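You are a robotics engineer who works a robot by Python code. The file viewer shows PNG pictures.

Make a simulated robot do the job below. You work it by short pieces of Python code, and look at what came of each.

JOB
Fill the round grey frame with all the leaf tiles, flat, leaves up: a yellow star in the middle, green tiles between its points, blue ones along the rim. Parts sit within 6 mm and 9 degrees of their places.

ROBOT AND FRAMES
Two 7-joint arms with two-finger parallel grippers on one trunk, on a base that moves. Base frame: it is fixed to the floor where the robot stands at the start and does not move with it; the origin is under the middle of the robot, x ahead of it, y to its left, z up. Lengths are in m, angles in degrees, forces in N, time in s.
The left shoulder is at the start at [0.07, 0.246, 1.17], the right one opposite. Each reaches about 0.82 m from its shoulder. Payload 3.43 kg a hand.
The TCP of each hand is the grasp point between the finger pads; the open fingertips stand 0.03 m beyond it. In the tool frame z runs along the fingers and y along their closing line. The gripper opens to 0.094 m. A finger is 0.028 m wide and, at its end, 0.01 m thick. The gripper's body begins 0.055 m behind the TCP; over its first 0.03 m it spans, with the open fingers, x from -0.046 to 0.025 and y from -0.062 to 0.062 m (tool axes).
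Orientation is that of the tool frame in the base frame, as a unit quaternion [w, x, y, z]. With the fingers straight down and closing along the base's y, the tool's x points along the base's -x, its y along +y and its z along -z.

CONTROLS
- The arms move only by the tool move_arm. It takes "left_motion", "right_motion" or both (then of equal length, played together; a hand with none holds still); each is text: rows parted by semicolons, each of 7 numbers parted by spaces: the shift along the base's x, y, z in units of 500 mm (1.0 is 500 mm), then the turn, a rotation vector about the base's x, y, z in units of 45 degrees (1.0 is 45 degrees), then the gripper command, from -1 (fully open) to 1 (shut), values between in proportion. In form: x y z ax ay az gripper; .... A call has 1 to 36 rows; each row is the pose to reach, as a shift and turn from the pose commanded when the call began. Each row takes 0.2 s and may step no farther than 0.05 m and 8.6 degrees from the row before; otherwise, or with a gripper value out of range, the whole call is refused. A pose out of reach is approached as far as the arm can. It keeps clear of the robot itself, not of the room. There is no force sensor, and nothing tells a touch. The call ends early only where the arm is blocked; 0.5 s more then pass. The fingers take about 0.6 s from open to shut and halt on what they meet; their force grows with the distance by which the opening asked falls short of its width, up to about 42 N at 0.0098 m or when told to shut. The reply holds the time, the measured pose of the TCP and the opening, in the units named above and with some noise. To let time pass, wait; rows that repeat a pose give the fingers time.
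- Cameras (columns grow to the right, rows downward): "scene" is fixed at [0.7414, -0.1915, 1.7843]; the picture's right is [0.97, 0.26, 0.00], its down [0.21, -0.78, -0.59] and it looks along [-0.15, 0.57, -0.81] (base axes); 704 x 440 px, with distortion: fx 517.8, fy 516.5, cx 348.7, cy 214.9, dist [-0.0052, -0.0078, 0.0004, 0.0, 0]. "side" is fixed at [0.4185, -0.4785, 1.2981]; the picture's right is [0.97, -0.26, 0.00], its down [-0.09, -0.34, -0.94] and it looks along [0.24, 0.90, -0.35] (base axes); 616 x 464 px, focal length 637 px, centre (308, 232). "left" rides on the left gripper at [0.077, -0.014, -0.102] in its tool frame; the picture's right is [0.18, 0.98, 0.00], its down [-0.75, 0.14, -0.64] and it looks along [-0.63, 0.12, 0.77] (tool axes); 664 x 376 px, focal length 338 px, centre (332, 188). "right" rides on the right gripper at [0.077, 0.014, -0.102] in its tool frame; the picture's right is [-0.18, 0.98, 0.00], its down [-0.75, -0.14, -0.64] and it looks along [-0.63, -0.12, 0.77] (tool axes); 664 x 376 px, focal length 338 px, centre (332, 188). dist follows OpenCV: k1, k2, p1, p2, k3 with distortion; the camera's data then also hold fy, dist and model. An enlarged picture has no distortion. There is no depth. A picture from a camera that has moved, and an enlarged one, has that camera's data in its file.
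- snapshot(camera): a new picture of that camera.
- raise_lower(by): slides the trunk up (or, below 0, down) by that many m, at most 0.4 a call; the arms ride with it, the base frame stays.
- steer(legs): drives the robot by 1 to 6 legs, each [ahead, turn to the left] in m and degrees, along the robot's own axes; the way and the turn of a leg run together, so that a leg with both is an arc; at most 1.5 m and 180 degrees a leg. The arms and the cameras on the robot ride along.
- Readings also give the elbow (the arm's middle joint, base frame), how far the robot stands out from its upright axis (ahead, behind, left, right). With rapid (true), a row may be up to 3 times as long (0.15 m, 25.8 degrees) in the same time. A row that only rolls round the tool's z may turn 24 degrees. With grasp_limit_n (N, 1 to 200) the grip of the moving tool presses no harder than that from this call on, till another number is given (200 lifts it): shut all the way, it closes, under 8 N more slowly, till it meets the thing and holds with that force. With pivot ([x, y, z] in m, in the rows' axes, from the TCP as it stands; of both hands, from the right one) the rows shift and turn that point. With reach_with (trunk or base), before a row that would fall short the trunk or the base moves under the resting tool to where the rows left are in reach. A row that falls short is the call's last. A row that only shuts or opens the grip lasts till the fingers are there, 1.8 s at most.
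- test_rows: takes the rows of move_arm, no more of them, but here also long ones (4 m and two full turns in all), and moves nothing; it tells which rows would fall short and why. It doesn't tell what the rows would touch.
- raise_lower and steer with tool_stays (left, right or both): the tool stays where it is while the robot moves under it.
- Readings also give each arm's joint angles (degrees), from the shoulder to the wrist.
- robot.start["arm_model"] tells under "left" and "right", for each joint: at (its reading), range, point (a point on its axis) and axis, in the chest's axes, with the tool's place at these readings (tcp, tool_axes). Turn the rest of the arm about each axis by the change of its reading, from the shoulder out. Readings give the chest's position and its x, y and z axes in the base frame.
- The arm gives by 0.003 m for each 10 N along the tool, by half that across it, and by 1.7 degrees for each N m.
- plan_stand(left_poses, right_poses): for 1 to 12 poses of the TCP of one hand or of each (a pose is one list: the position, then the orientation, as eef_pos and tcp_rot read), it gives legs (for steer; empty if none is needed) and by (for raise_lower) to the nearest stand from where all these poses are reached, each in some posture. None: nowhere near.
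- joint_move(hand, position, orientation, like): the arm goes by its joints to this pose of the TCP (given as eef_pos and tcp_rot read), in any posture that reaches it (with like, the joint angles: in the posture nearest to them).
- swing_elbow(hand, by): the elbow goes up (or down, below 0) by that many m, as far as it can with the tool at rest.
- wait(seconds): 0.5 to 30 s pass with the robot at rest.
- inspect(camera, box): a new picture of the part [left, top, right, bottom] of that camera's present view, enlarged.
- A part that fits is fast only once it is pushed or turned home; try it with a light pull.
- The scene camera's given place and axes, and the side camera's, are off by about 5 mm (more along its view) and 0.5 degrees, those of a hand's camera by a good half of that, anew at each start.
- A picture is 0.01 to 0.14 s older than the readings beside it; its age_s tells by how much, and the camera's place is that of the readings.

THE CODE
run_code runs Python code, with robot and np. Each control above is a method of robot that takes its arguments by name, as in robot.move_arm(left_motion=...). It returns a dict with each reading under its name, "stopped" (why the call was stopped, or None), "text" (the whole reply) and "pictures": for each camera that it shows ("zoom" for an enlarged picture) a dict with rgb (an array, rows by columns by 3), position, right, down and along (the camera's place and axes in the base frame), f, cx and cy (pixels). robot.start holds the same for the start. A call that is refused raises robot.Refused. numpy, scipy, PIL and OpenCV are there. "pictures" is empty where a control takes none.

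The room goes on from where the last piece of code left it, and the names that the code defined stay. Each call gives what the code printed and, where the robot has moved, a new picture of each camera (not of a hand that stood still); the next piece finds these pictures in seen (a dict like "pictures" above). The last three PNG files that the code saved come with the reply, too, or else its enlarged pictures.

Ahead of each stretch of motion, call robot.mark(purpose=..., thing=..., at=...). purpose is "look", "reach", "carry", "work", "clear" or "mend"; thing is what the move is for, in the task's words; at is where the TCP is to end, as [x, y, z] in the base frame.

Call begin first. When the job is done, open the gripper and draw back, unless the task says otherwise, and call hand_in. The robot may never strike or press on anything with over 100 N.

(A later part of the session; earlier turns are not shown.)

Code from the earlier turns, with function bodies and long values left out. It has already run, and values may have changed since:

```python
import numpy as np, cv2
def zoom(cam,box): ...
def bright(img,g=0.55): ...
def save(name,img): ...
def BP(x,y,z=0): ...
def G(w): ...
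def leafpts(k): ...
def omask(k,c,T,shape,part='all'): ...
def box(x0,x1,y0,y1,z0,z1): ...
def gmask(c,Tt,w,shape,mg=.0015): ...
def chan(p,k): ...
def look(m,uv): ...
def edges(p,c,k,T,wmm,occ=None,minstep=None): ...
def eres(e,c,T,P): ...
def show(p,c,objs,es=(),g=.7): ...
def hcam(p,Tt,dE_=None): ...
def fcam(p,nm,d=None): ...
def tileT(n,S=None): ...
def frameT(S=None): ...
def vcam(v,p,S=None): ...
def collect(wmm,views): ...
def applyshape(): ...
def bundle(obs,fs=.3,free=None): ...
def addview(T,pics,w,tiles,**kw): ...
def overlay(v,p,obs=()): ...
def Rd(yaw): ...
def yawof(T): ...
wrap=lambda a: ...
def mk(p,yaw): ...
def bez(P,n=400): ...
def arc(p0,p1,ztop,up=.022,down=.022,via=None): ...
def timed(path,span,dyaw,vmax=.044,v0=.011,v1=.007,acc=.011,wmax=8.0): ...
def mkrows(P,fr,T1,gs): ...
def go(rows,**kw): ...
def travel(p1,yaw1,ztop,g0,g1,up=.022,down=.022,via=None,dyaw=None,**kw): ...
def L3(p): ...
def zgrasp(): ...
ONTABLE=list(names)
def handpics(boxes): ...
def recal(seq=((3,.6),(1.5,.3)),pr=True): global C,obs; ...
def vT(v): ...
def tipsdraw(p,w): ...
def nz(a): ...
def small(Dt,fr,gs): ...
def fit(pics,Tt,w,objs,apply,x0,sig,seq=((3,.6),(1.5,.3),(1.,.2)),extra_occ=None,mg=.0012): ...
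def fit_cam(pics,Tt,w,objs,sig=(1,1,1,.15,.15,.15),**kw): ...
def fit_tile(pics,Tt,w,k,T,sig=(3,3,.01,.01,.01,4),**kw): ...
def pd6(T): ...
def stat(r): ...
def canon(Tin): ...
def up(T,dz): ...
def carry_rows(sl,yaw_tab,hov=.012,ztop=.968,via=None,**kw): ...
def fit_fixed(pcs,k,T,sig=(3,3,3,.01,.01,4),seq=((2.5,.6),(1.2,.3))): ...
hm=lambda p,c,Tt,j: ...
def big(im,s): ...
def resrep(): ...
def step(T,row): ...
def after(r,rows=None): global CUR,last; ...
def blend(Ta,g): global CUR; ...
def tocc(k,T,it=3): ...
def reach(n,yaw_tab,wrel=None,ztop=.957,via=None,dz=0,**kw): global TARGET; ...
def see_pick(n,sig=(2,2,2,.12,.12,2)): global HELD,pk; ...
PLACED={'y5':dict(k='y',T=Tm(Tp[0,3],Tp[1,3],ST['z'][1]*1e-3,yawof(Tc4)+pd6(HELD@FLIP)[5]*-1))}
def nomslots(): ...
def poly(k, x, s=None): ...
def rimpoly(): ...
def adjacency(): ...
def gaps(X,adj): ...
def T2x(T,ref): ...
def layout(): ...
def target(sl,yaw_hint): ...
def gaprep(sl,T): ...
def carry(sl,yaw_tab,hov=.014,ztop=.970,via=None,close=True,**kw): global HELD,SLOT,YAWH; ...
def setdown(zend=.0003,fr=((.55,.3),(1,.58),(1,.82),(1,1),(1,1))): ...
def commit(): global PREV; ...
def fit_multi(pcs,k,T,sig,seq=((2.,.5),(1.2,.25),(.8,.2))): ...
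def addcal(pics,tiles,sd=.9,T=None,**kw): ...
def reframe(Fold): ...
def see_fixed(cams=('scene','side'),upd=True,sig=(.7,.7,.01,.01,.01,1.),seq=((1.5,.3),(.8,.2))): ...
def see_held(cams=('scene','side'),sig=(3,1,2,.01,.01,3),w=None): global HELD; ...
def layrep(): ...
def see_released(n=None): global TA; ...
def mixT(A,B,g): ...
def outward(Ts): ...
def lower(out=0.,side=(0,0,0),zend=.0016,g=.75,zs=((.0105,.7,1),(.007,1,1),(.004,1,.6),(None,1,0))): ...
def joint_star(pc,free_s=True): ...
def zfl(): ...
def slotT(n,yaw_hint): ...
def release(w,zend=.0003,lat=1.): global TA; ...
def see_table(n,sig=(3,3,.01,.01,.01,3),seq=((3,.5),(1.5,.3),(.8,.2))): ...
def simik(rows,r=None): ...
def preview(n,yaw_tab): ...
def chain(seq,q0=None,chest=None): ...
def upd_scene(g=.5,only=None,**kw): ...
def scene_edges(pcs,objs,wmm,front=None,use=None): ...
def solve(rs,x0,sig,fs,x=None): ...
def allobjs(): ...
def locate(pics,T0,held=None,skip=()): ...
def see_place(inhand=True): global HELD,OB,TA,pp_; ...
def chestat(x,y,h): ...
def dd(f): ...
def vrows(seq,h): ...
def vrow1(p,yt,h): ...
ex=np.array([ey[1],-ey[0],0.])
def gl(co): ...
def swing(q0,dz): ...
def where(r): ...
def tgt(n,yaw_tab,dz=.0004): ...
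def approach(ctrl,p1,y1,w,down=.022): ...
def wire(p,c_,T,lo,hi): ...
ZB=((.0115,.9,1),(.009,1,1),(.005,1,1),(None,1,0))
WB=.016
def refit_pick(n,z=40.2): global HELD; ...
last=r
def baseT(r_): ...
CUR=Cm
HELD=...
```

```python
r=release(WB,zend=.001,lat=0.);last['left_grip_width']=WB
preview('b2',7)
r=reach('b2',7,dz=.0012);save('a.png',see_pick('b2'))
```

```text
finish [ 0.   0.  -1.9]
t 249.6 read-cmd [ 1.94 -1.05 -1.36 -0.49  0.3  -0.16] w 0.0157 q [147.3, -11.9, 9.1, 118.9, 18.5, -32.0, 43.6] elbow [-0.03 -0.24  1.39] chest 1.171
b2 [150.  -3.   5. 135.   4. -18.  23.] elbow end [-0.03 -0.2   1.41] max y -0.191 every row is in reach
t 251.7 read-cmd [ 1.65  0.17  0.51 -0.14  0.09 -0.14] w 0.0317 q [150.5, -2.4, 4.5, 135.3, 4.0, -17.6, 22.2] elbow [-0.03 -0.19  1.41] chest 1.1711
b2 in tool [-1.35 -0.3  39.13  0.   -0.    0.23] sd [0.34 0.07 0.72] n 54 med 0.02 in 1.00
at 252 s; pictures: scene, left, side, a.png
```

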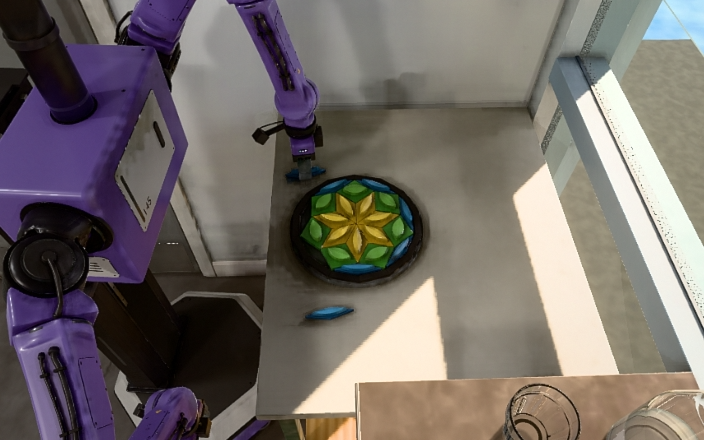

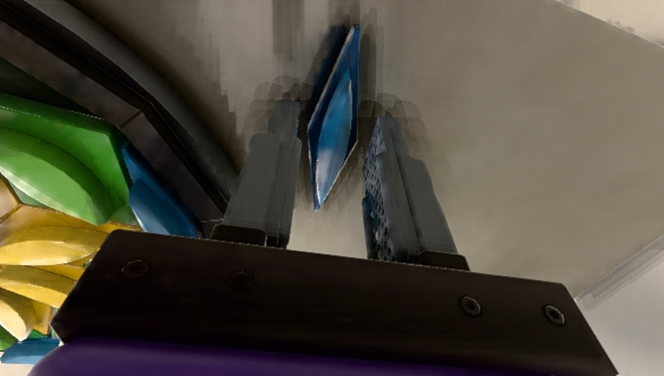

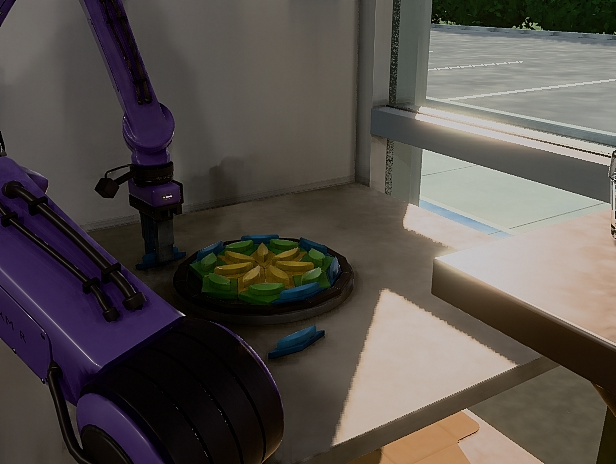

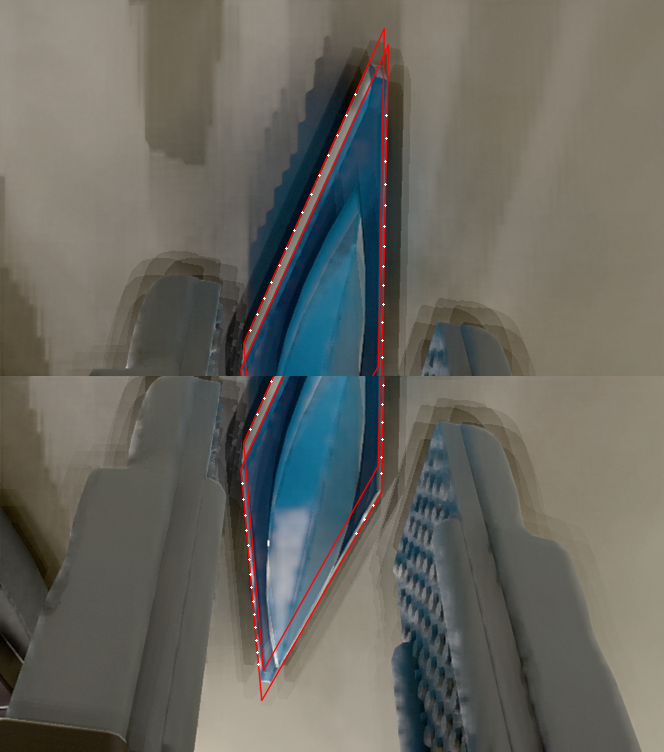

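```python
r=go([[0,0,.0012/.5,0,0,0,G(.026)]]);save('b.png',see_pick('b2'))
if HELD[2,3]>.0396:
    r=carry('b1',77,out=.0002,ztop=.968);save('a.png',see_place(inhand=False))
```

```text
t 252.5 read-cmd [ 1.55 -0.09 -0.49 -0.14  0.09 -0.14] w 0.0257 q [150.9, -2.4, 4.5, 135.4, 4.1, -17.9, 22.3] elbow [-0.04 -0.19  1.41] chest 1.1711
b2 in tool [-1.54  0.04 40.9  -0.   -0.    0.17] sd [0.34 0.09 0.71] n 49 med 0.02 in 1.00
t 253.9 read-cmd [ 1.4  -0.49 -0.49 -0.14  0.09 -0.14] w 0.011 q [150.9, -2.5, 4.6, 135.3, 4.2, -18.0, 22.4] elbow [-0.04 -0.19  1.41] chest 1.1711
t 257.1 read-cmd [-0.91  0.41 -1.38  0.08  0.08 -0.06] w 0.011 q [155.6, -16.4, 24.9, 124.9, 15.7, -30.5, 112.5] elbow [-0.07 -0.27  1.41] chest 1.1716
locate [ 0.27  2.16  0.72 -0.08  0.03 -0.05] sd [0.26 0.14 0.45] n 120 med 0.11 in 0.89 {'y5': (8, 0.02), 'y1': (30, 0.09), 'g2': (38, 0.08), 'y6': (18, 0.35), 'y0': (3, 0.37), 'g0': (7, 0.41), 'g1': (12, 0.18), 'g6': (4, 0.08)}
actual-cmd [-0.27  2.4  -0.11 -0.04  0.08 -0.08]
tile in target [ 0.21  2.63 14.11  0.04  0.08  0.08] {'g1.0': [4.0, 3.8], 'R.1': [-1.3, -1.0], 'R.2': [-1.3, -1.0], 'g2.3': [4.0, 4.2]}
at 257 s; pictures: scene, left, side, b.png, a.png
```

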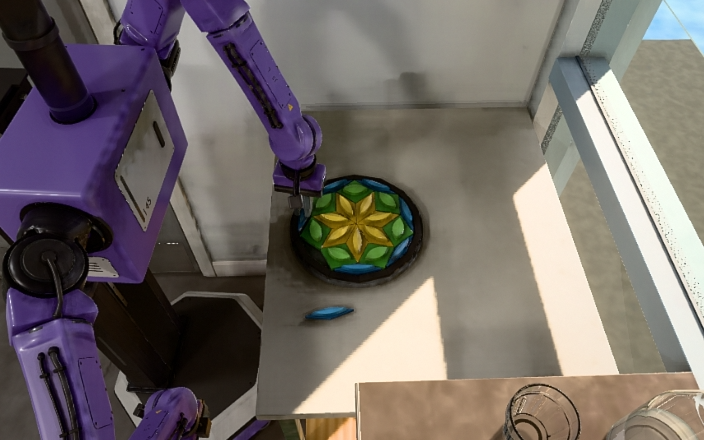

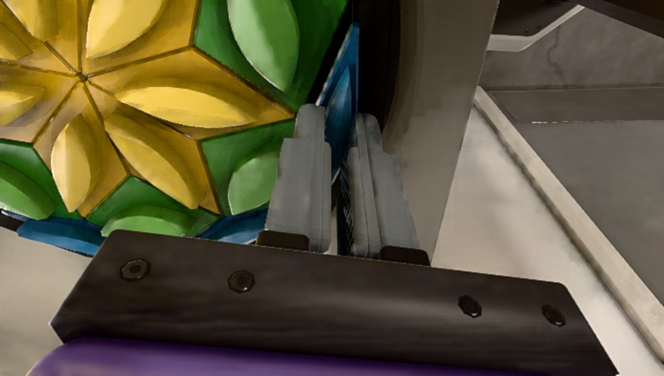

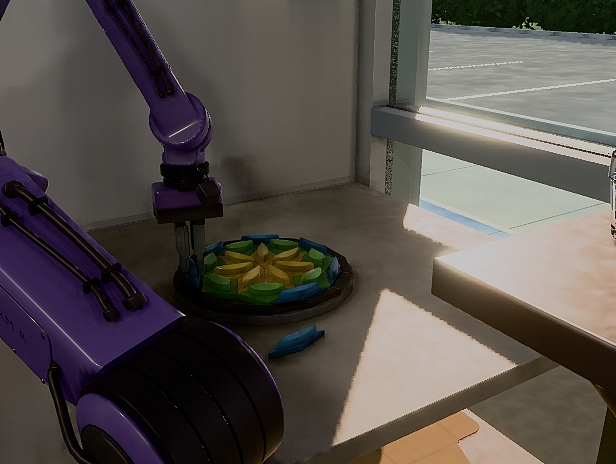

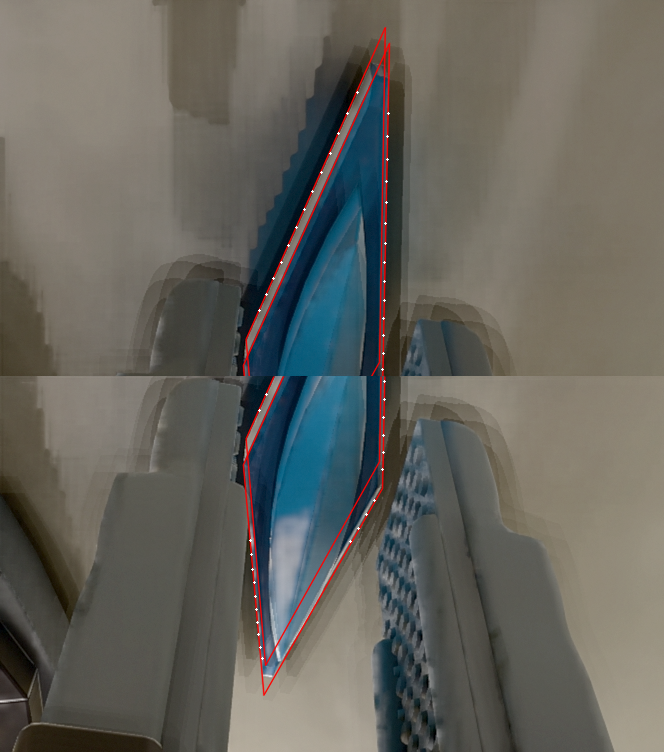

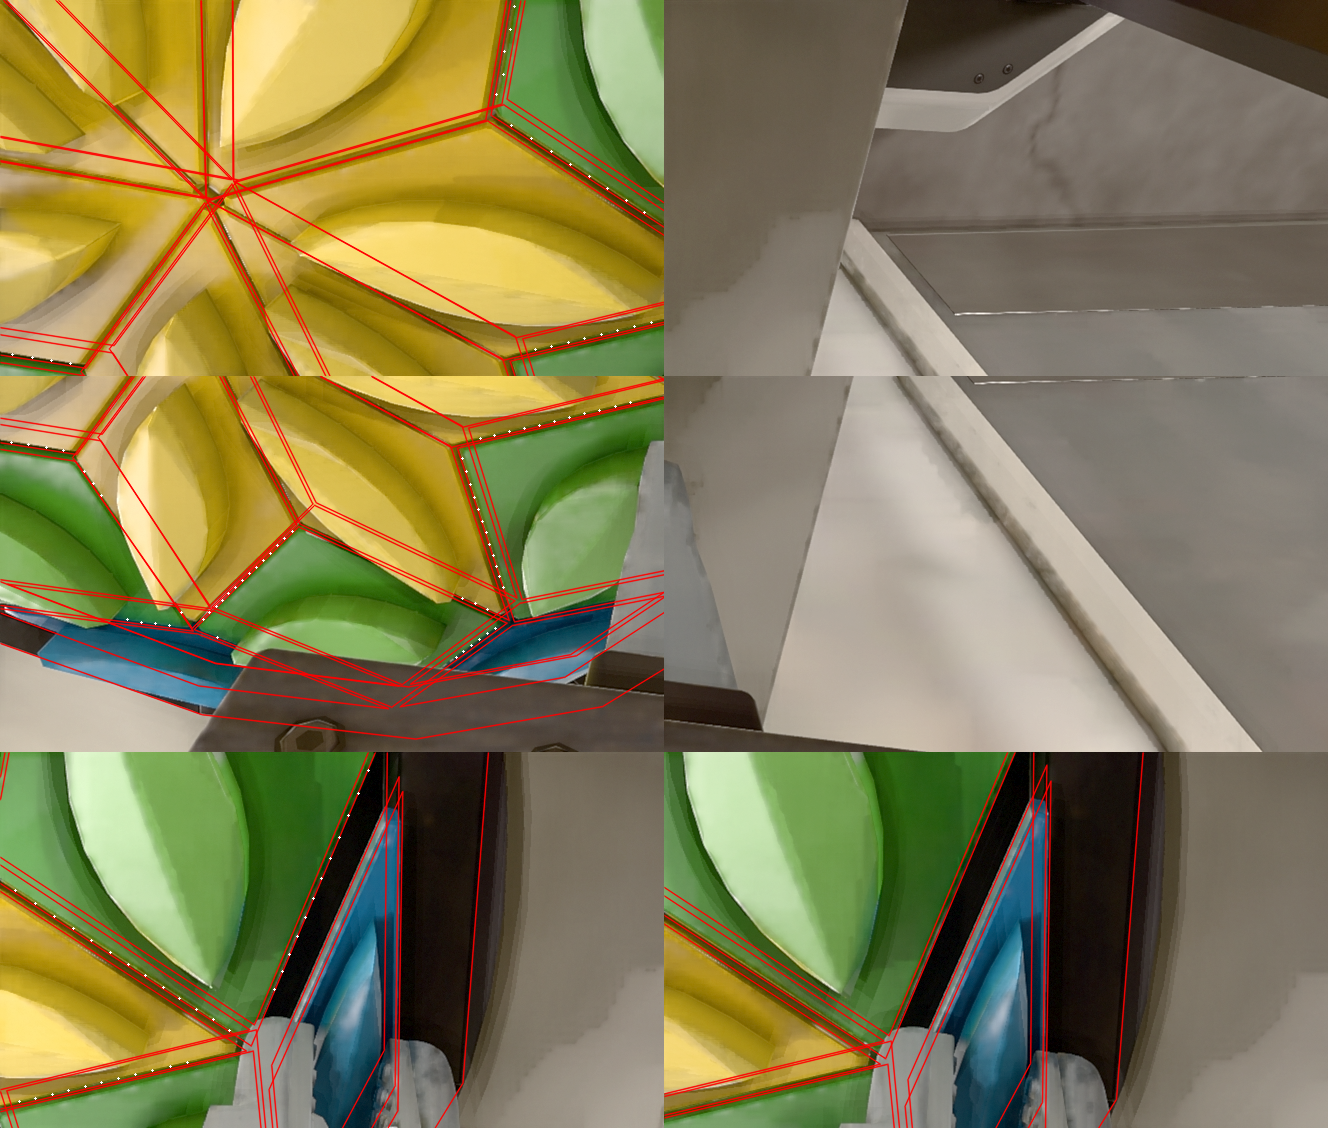

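```python
HELD[1,3]=-.0003
r=lower(out=.0002,g=.85,zs=((.0125,.85,1),(.0095,1,1),(.005,1,1),(None,1,0)),zend=.001);save('a.png',see_place(inhand=False))
```

```text
rows mm [[1.7, -0.0, -1.6], [2.0, -0.0, -4.6], [2.0, -0.0, -9.1], [2.2, -0.0, -13.1]] -0.07
t 258.4 read-cmd [-0.84  0.49 -2.09  0.08  0.08 -0.13] w 0.011 q [151.6, -14.6, 24.9, 123.9, 7.7, -28.2, 117.8] elbow [-0.05 -0.26  1.4 ] chest 1.1719
locate [-0.53  1.27  0.62 -0.07  0.07  0.04] sd [0.29 0.19 0.49] n 80 med 0.09 in 0.88 {'y1': (20, 0.06), 'g2': (23, 0.07), 'y6': (18, 0.12), 'y0': (3, 0.43), 'g1': (12, 0.28), 'g6': (4, 0.04)}
actual-cmd [-1.03  1.56 -0.63 -0.02  0.12 -0.04]
tile in target [ 0.76 -0.49  1.52  0.02  0.12 -0.03] {'g1.0': [0.7, 0.6], 'R.1': [1.7, 1.9], 'R.2': [1.9, 2.1], 'g2.3': [1.1, 1.3]}
at 258 s; pictures: scene, left, side, a.png
```

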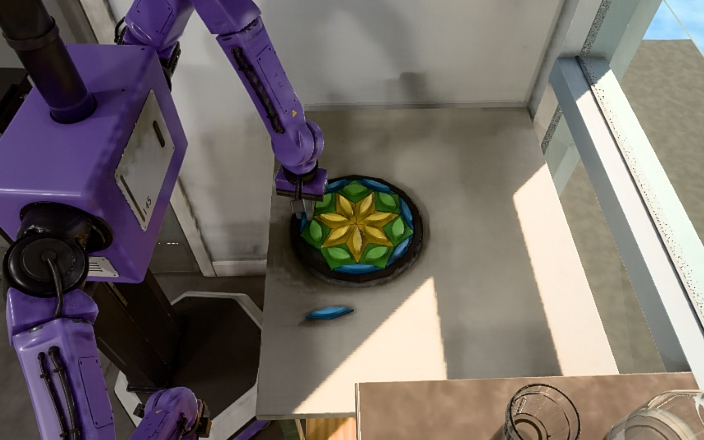

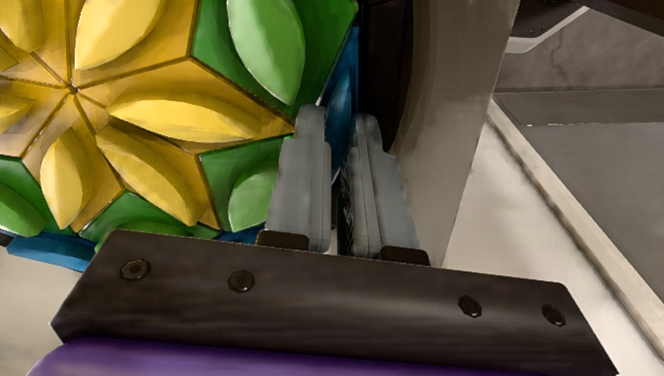

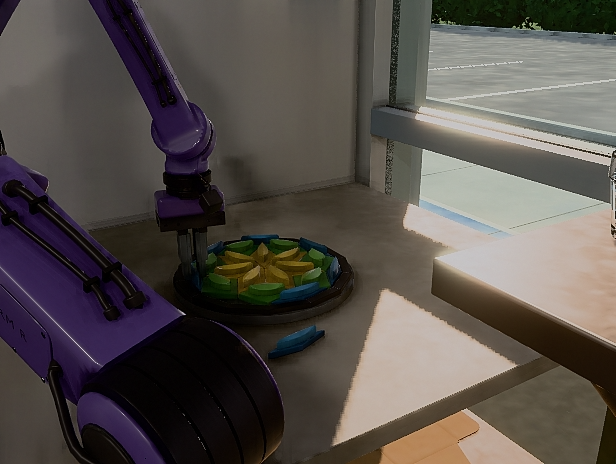

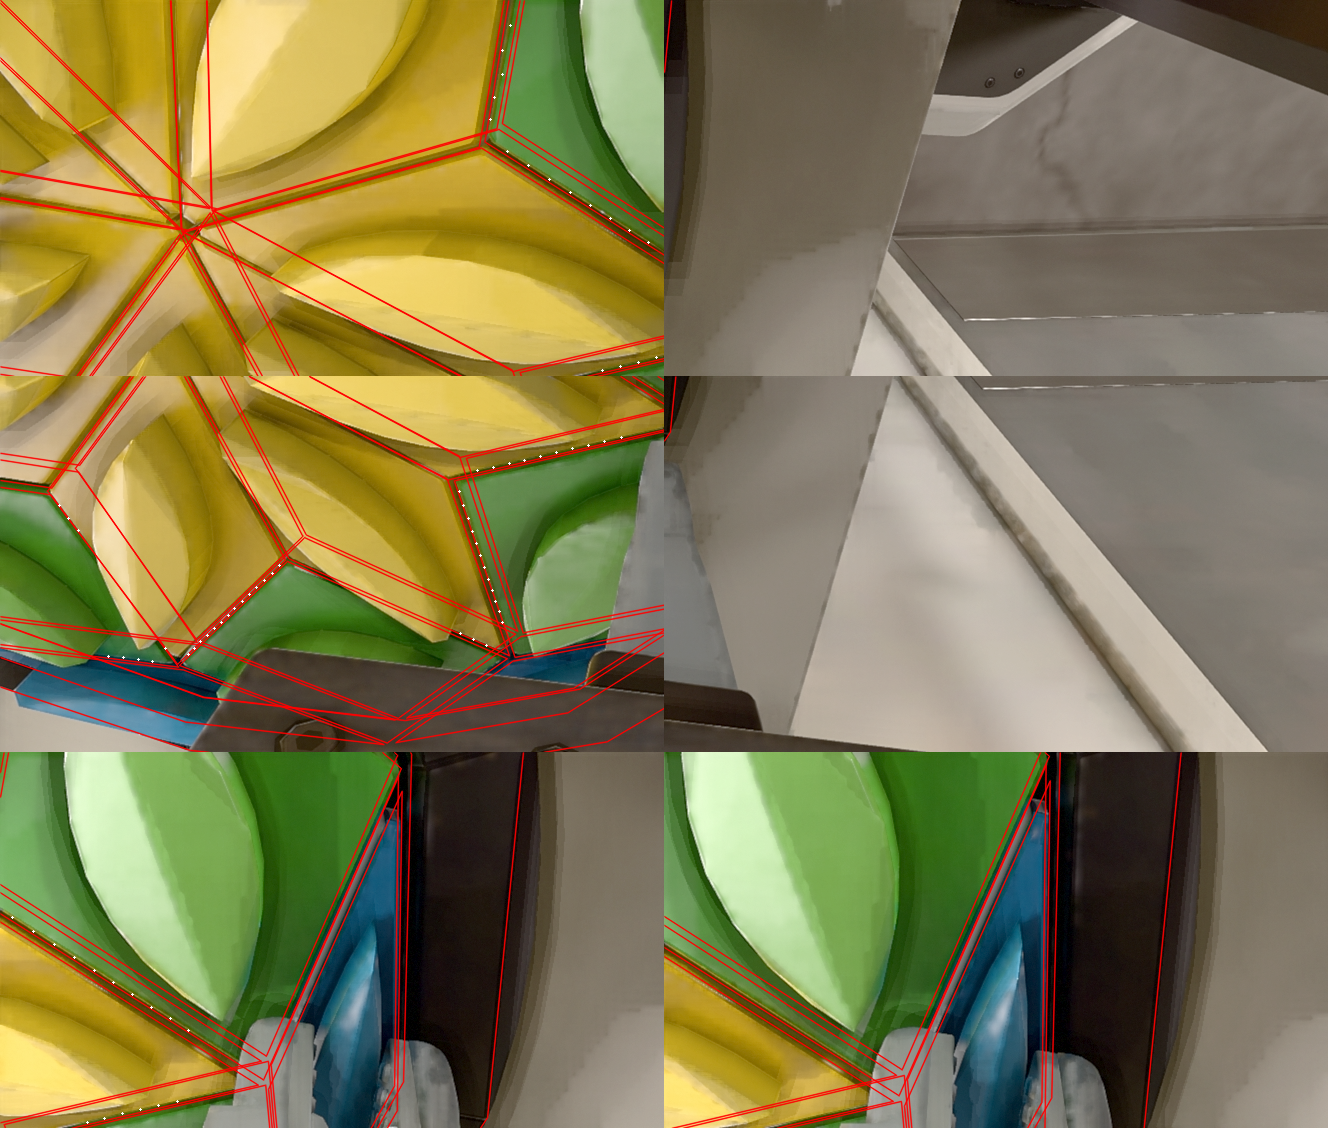

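```python
r=release(WB,zend=.0006,lat=0.);last['left_grip_width']=WB
CUR[:3,3]+=-ex*.001
preview('b6',8)
r=reach('b6',8,dz=.0016);save('a.png',see_pick('b6'))
```

```text
finish [ 0.   0.  -0.9]
t 259.3 read-cmd [-0.4   2.73 -0.51  0.08  0.08 -0.13] w 0.0159 q [151.5, -14.8, 24.9, 124.0, 7.7, -28.0, 117.8] elbow [-0.05 -0.26  1.4 ] chest 1.1719
b6 [111. -16.  53.  74. -35. -69. 105.] elbow end [ 0.05 -0.29  1.25] max y -0.252 every row is in reach
t 262.4 read-cmd [ 0.41  1.97 -0.89 -0.43  0.37 -0.03] w 0.0321 q [112.9, -17.6, 51.4, 73.8, -31.1, -68.0, 102.5] elbow [ 0.04 -0.3   1.26] chest 1.1711
b6 in tool [ 0.9  -2.82 41.47  0.   -0.    0.07] sd [0.33 0.07 0.65] n 54 med 0.02 in 0.96
at 262 s; pictures: scene, left, side, a.png
```

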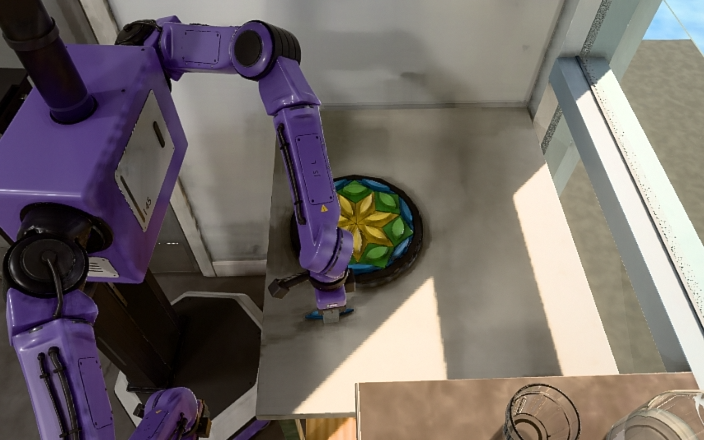

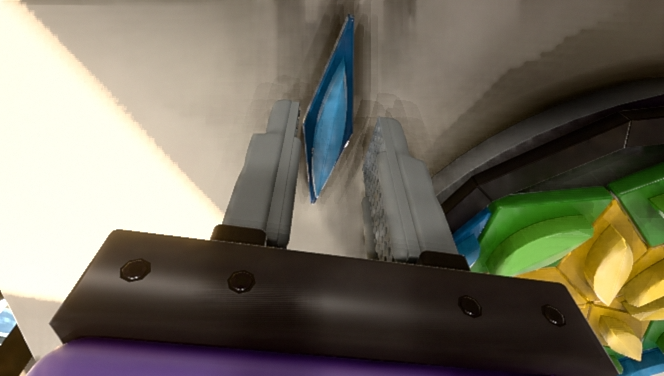

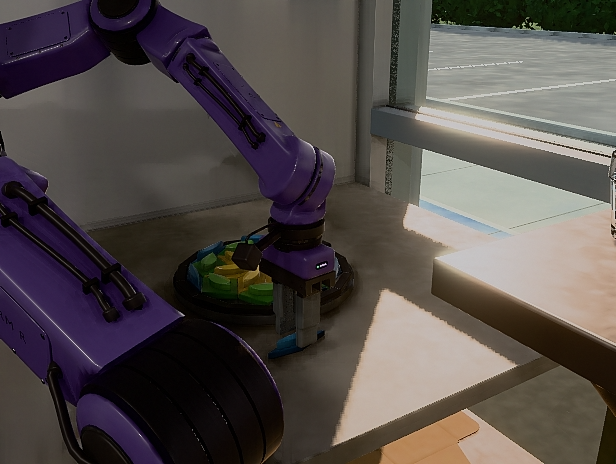

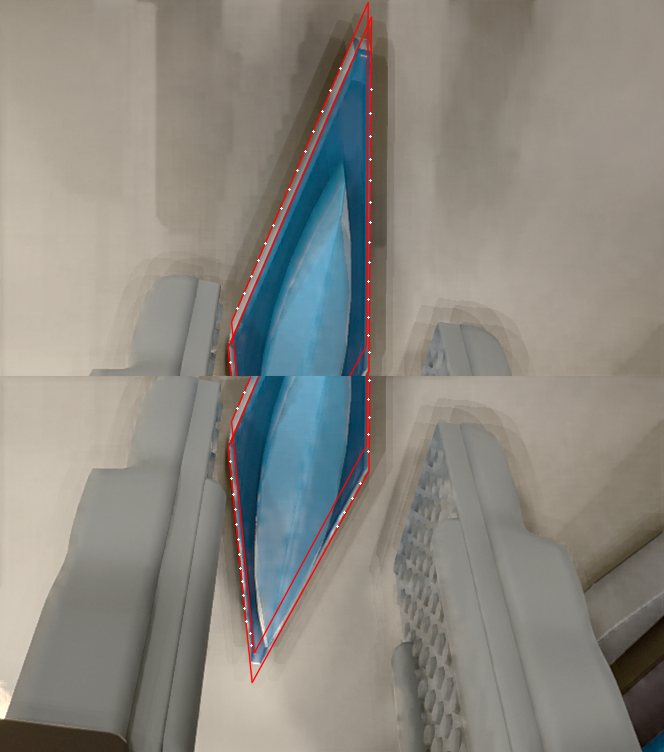

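```python
d_=CUR[:3,:3]@np.array([0,-.0025,.0004])
r=go([list(d_/.5)+[0,0,0,G(.027)]]);save('b.png',see_pick('b6'))
if HELD[2,3]>.0396 and abs(HELD[1,3])<.0015:
    r=carry('b2',-51,out=.0002,ztop=.968);save('a.png',see_place(inhand=False))
```

```text
t 263.6 read-cmd [-1.05  0.94 -0.89 -0.43  0.37 -0.03] w 0.0288 q [111.5, -17.6, 52.5, 72.7, -32.4, -69.3, 103.6] elbow [ 0.05 -0.3   1.25] chest 1.1715
b6 in tool [ 0.65  0.83 40.79  0.   -0.    0.06] sd [0.35 0.08 0.73] n 54 med 0.02 in 0.93
t 265.1 read-cmd [-1.09  1.03 -0.59 -0.3   0.29 -0.03] w 0.0109 q [111.5, -17.5, 52.4, 72.8, -32.4, -69.0, 103.4] elbow [ 0.05 -0.29  1.25] chest 1.1715
t 268.0 read-cmd [ 0.34  0.21 -1.1  -0.08  0.51 -0.4 ] w 0.0109 q [113.2, 12.7, 60.8, 106.7, -52.1, -73.7, 58.1] elbow [ 0.07 -0.15  1.27] chest 1.1716
locate [-0.24  0.26  0.08 -0.03  0.03 -0.03] sd [0.23 0.22 0.47] n 92 med 0.10 in 0.87 {'y1': (7, 0.67), 'g2': (29, 0.06), 'g1': (6, 0.07), 'y5': (15, 0.06), 'y2': (5, 0.14), 'y4': (3, 0.16), 'g3': (4, 0.05), 'g4': (12, 0.35), 'g6': (3, 0.21), 'g5': (8, 0.13)}
actual-cmd [-0.04  0.38 -0.57 -0.08  0.33 -0.27]
tile in target [-0.2   0.23 14.58  0.08  0.33  0.27] {'g2.0': [1.3, 1.0], 'R.1': [1.3, 1.7], 'R.2': [1.5, 1.9], 'g3.3': [0.9, 1.4]}
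at 268 s; pictures: scene, left, side, b.png, a.png
```

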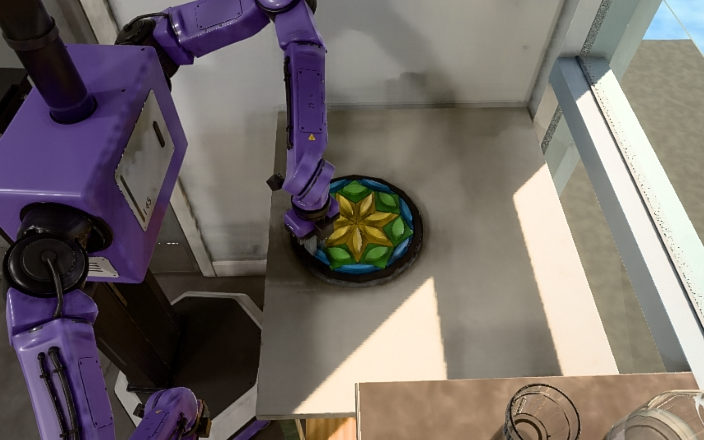

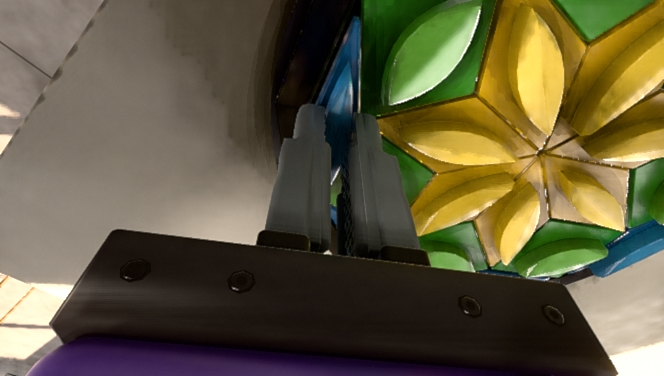

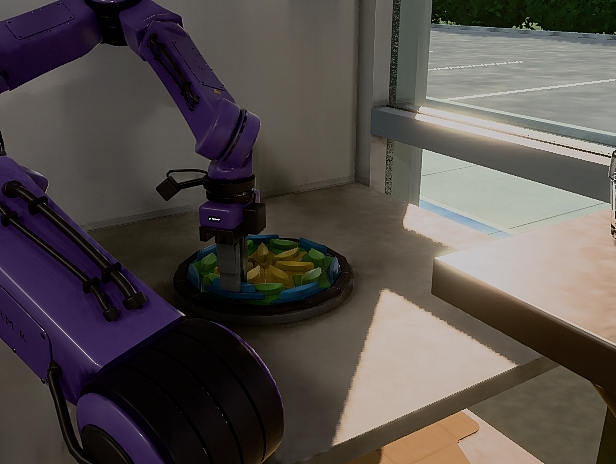

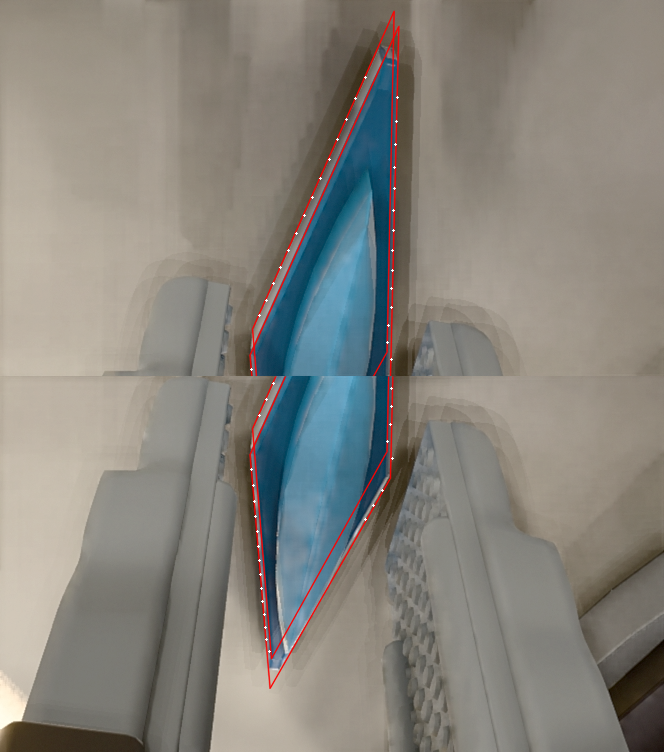

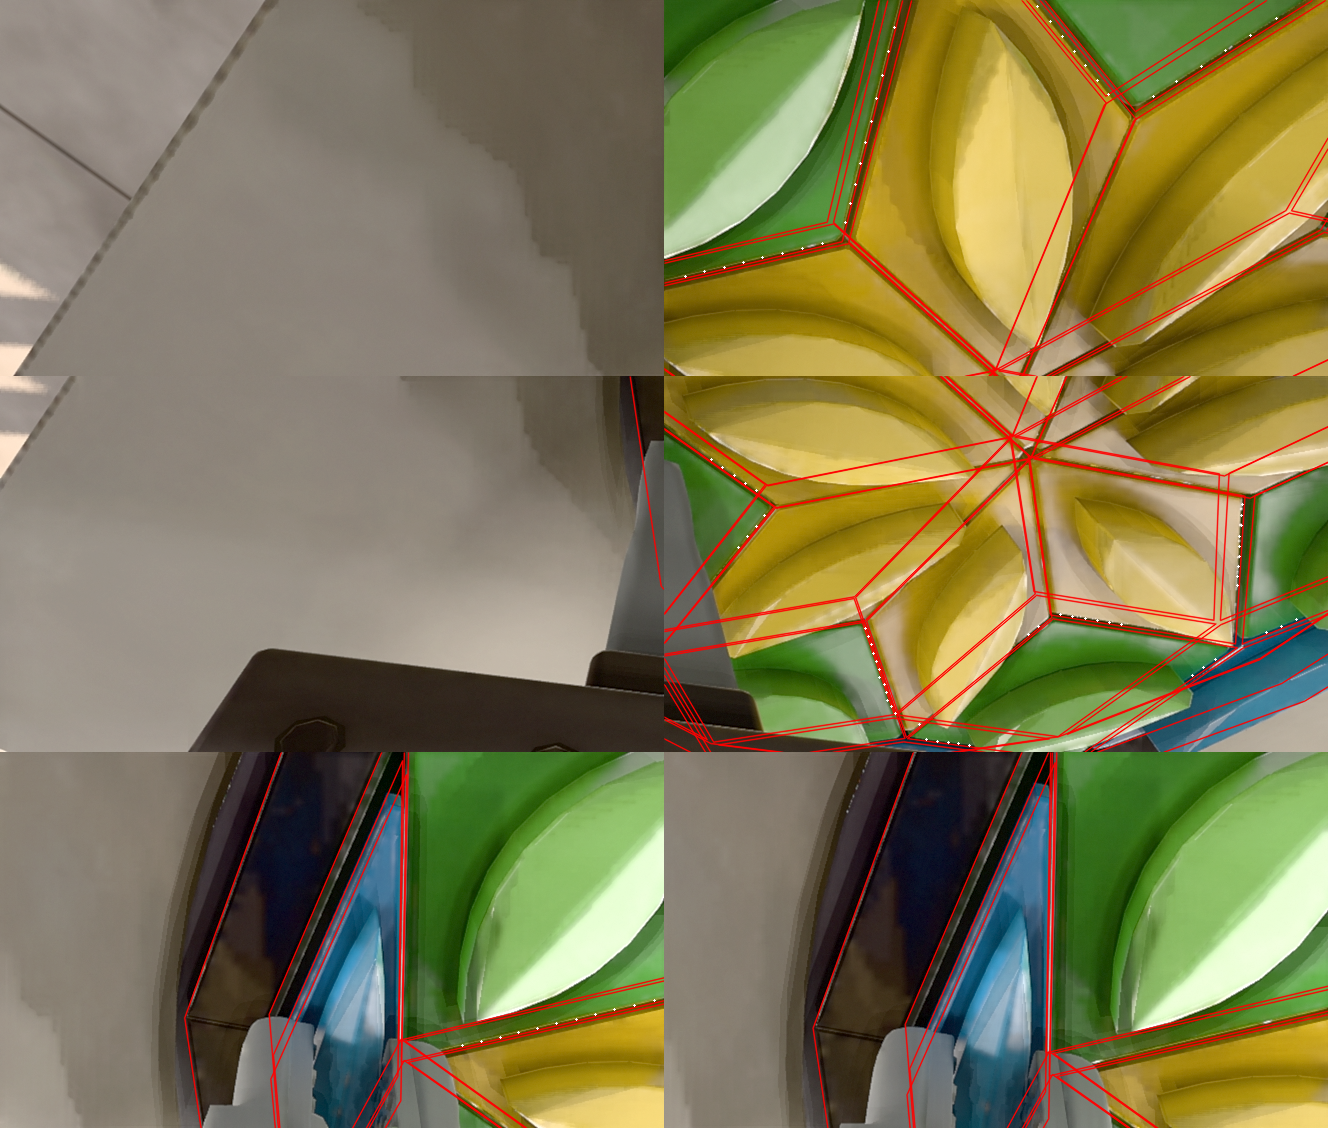

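```python
r=lower(out=.0002,g=.85,zs=((.012,.85,1),(.009,1,1),(.005,1,1),(None,1,0)),zend=.001);save('a.png',see_place(inhand=False))
```

```text
rows mm [[-0.1, -0.3, -2.6], [-0.1, -0.4, -5.6], [-0.1, -0.4, -9.6], [0.0, -0.2, -13.6]] -0.23
t 269.2 read-cmd [-0.02  0.5  -1.48 -0.08  0.51 -0.62] w 0.0109 q [112.1, 11.9, 59.7, 106.1, -53.9, -72.0, 58.0] elbow [ 0.07 -0.15  1.27] chest 1.1716
locate [-0.18 -0.01 -0.03  0.02 -0.01 -0.08] sd [0.24 0.24 0.45] n 82 med 0.08 in 0.78 {'y1': (8, 0.52), 'g2': (32, 0.06), 'g1': (5, 0.07), 'y5': (15, 0.05), 'y2': (5, 0.04), 'g3': (4, 0.03), 'g4': (10, 0.44), 'g5': (3, 0.17)}
actual-cmd [-0.19  0.29 -0.91 -0.03  0.3  -0.46]
tile in target [ 0.15 -0.06  1.34  0.03  0.3   0.23] {'g2.0': [1.6, 1.4], 'R.1': [1.2, 1.5], 'R.2': [1.2, 1.5], 'g3.3': [1.2, 1.6]}
at 269 s; pictures: scene, left, side, a.png
```

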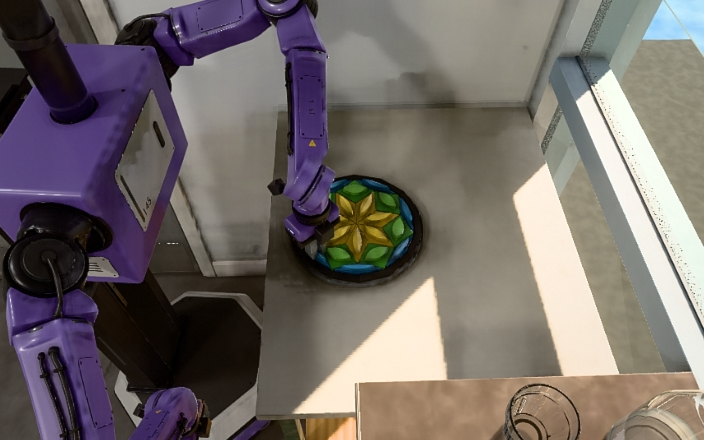

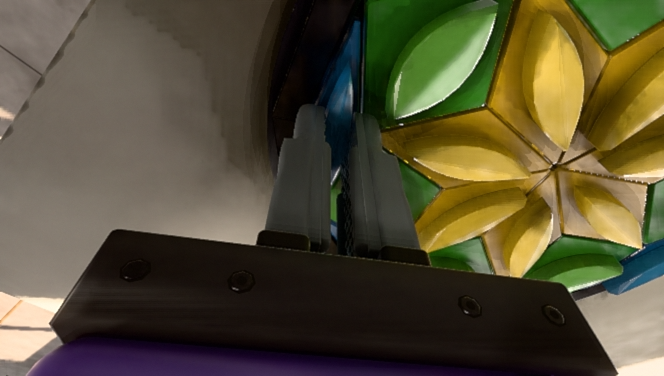

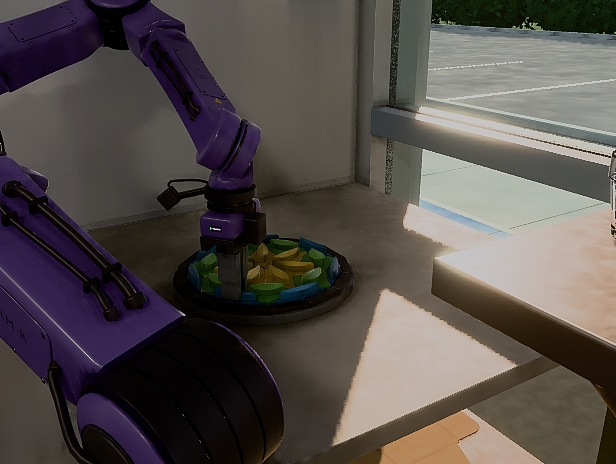

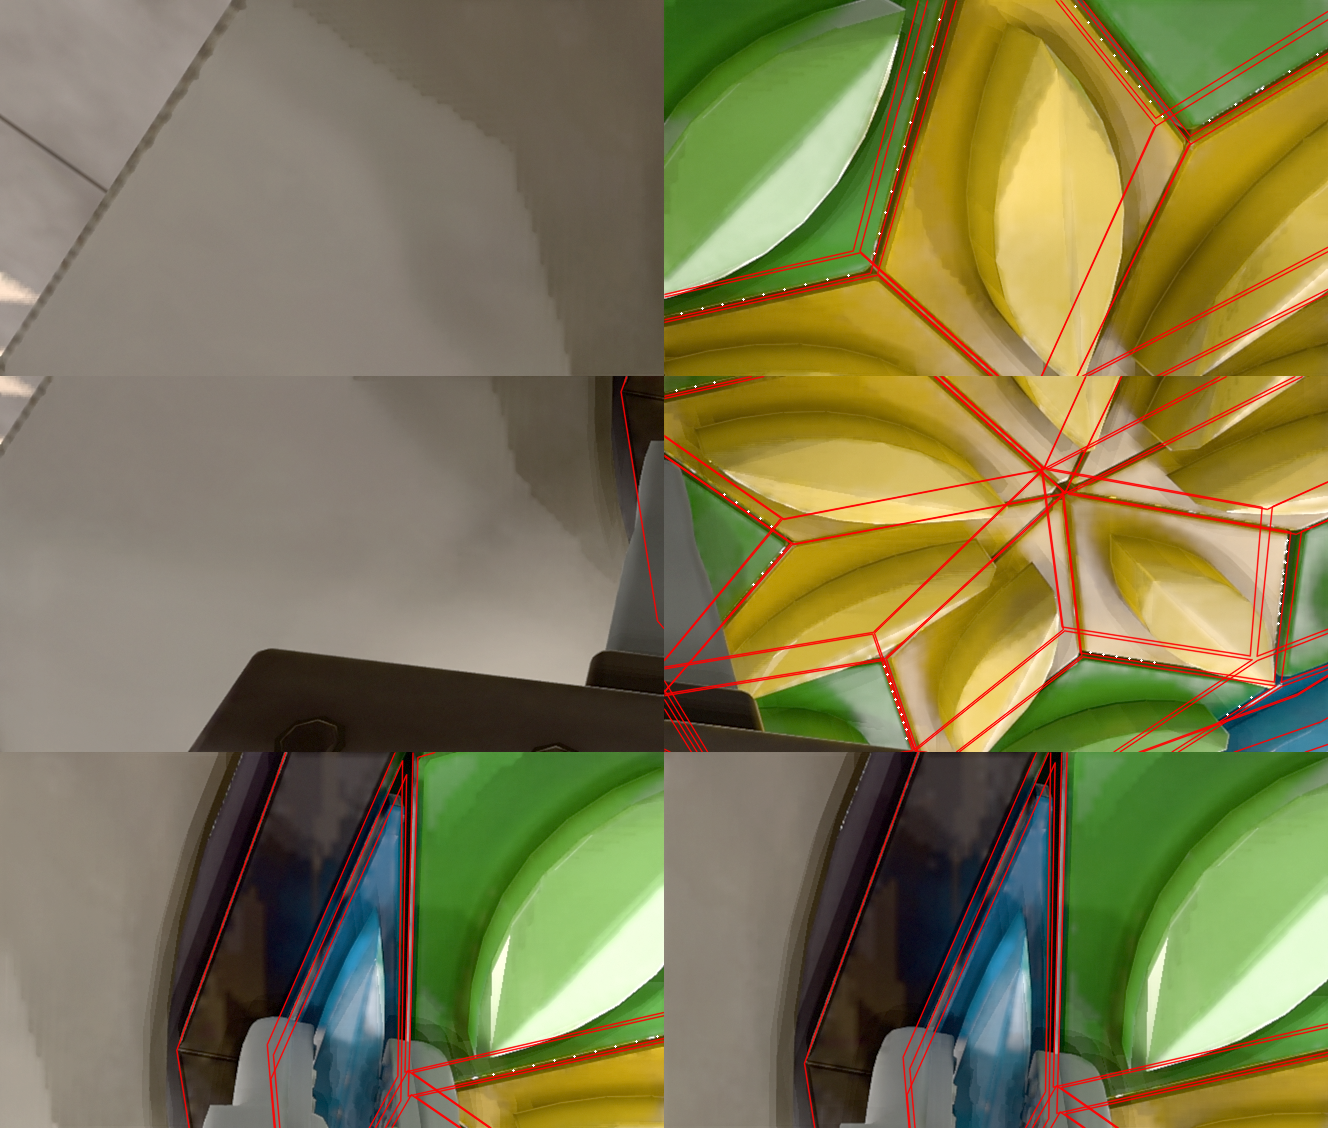

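```python
r=release(WB,zend=.0007,lat=0.)
p0=CUR[:3,3].copy();p1=BP(.0,-.54,1.06);y1=yawof(CUR)
a_=p0+[0,0,.02];path=np.vstack([np.linspace(p0,a_,30),bez([a_,a_+[0,0,.06],p1],200)])
P_,fr=timed(path,(40,229),0.,v0=.008,v1=.012)
rows=mkrows(P_,fr,dict(dyaw=0.,R=Rd(y1)),[G(WB) if p_[2]<p0[2]+.05 else -1 for p_ in P_])
qL,el=simik(rows);print(qL,el.round(2));assert el[:,1].max()<-.10
robot.mark(purpose='clear',thing='blue leaf tile',at=L3(p1))
r=go(rows)
save('a.png',bright(zoom('scene',[275,165,440,295])['rgb']));save('b.png',bright(zoom('side',[165,210,365,340])['rgb']))
```

```text
t 269.8 read-cmd [-0.16  0.47 -1.38 -0.26  0.32 -0.01] w 0.0157 q [112.0, 11.8, 59.7, 106.1, -54.0, -72.1, 57.5] elbow [ 0.08 -0.15  1.26] chest 1.1716
[129.  -2.  77. 103. -29. -84.  71.] [[ 0.07 -0.15  1.27]
 [ 0.07 -0.15  1.28]
 [ 0.06 -0.15  1.3 ]
 [ 0.05 -0.16  1.31]
 [ 0.05 -0.18  1.32]
 [ 0.04 -0.19  1.33]
 [ 0.03 -0.2   1.34]
 [ 0.03 -0.21  1.34]
 [ 0.02 -0.22  1.35]]
t 272.2 read-cmd [-0.26 -0.68 -1.3  -0.26  0.32 -0.15] w 0.0938 q [128.7, -2.0, 76.9, 103.0, -28.9, -84.0, 71.4] elbow [ 0.03 -0.22  1.34] chest 1.171
at 272 s; pictures: scene, left, side, a.png, b.png
```

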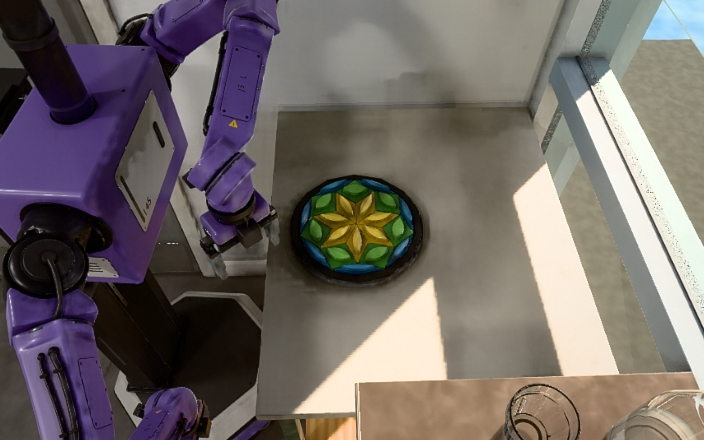

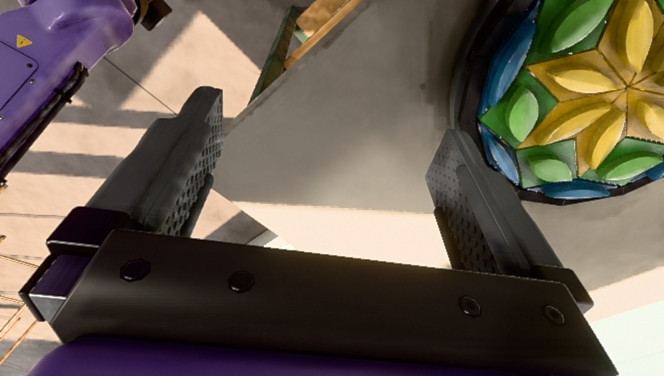

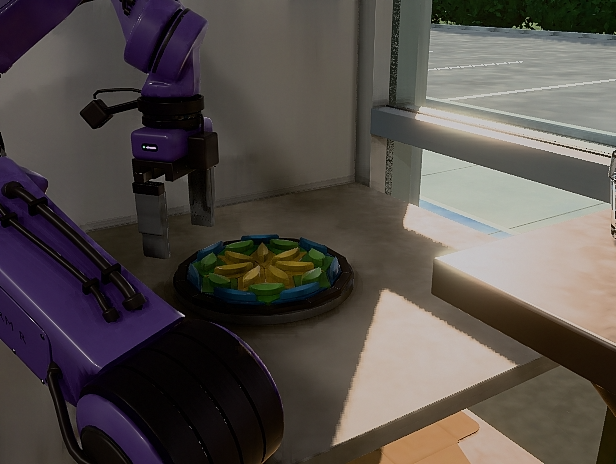

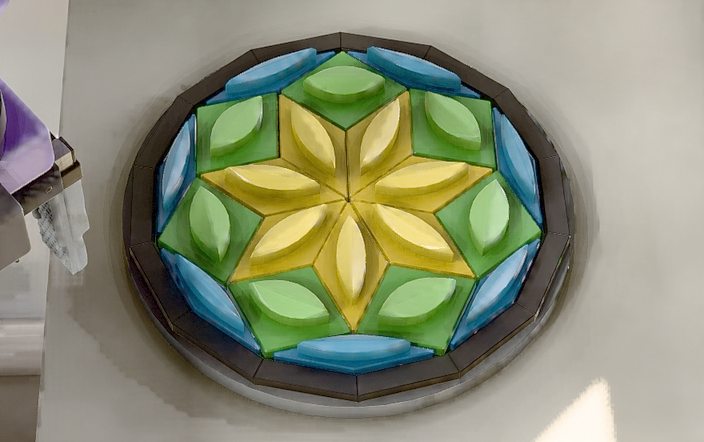

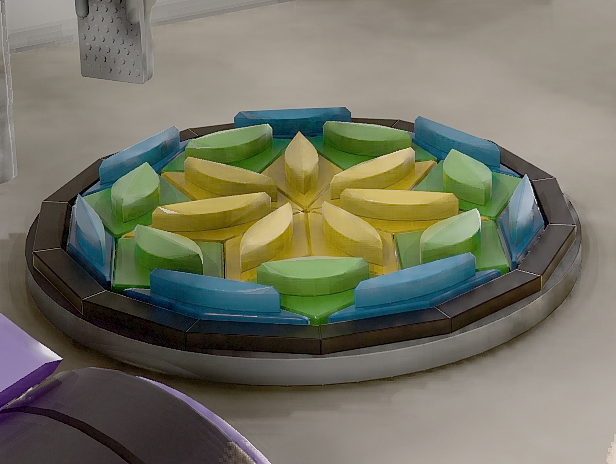

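```python
ims=see_fixed(cams=('scene',),upd=False)
save('a.png',np.vstack([np.hstack(ims[:2]),np.hstack(ims[2:4])]))
zz=[bright(zoom('side',b_)['rgb']) for b_ in([170,225,273,303],[255,225,358,303],[175,255,278,333],[255,255,358,333])]
hh_=min(i_.shape[0] for i_ in zz);ww_=min(i_.shape[1] for i_ in zz);zz=[i_[:hh_,:ww_] for i_ in zz]
save('b.png',np.vstack([np.hstack(zz[:2]),np.hstack(zz[2:])]))
ns=nomslots();print(len(PLACED),ONTABLE)
for n,d_ in sorted(PLACED.items()):
    x_=T2x(d_['T'],ns[n]);print(n,round(float(np.linalg.norm(x_[:2]-np.array(ns[n][:2])*1e3)),1),round(float(x_[2]-ns[n][2]),1),end='; ')
```

```text
y5 -
y6 -
y0 -
y1 -
y2 -
y4 -
y3 -
g3 -
g0 -
g2 -
g1 -
g4 -
g6 -
g5 -
b4 -
b3 -
b5 -
b6 -
b0 -
b1 [-0.04  0.21  0.46] n 28 med 0.03 in 1.00 in slot [-0.17 -0.53  0.7 ]
b2 -
21 []
b0 0.9 -0.2; b1 0.7 0.2; b2 0.6 0.4; b3 0.9 -0.4; b4 0.7 -0.2; b5 0.3 -0.1; b6 0.2 -0.2; g0 1.3 -0.2; g1 0.7 0.1; g2 1.0 0.1; g3 1.3 -0.2; g4 0.7 -0.3; g5 0.6 -0.3; g6 0.3 -0.7; y0 1.1 0.2; y1 1.0 -0.1; y2 1.2 -0.1; y3 0.6 -0.4; y4 0.4 -0.3; y5 1.7 -0.3; y6 0.9 -0.2;
at 272 s; pictures: a.png, b.png
```

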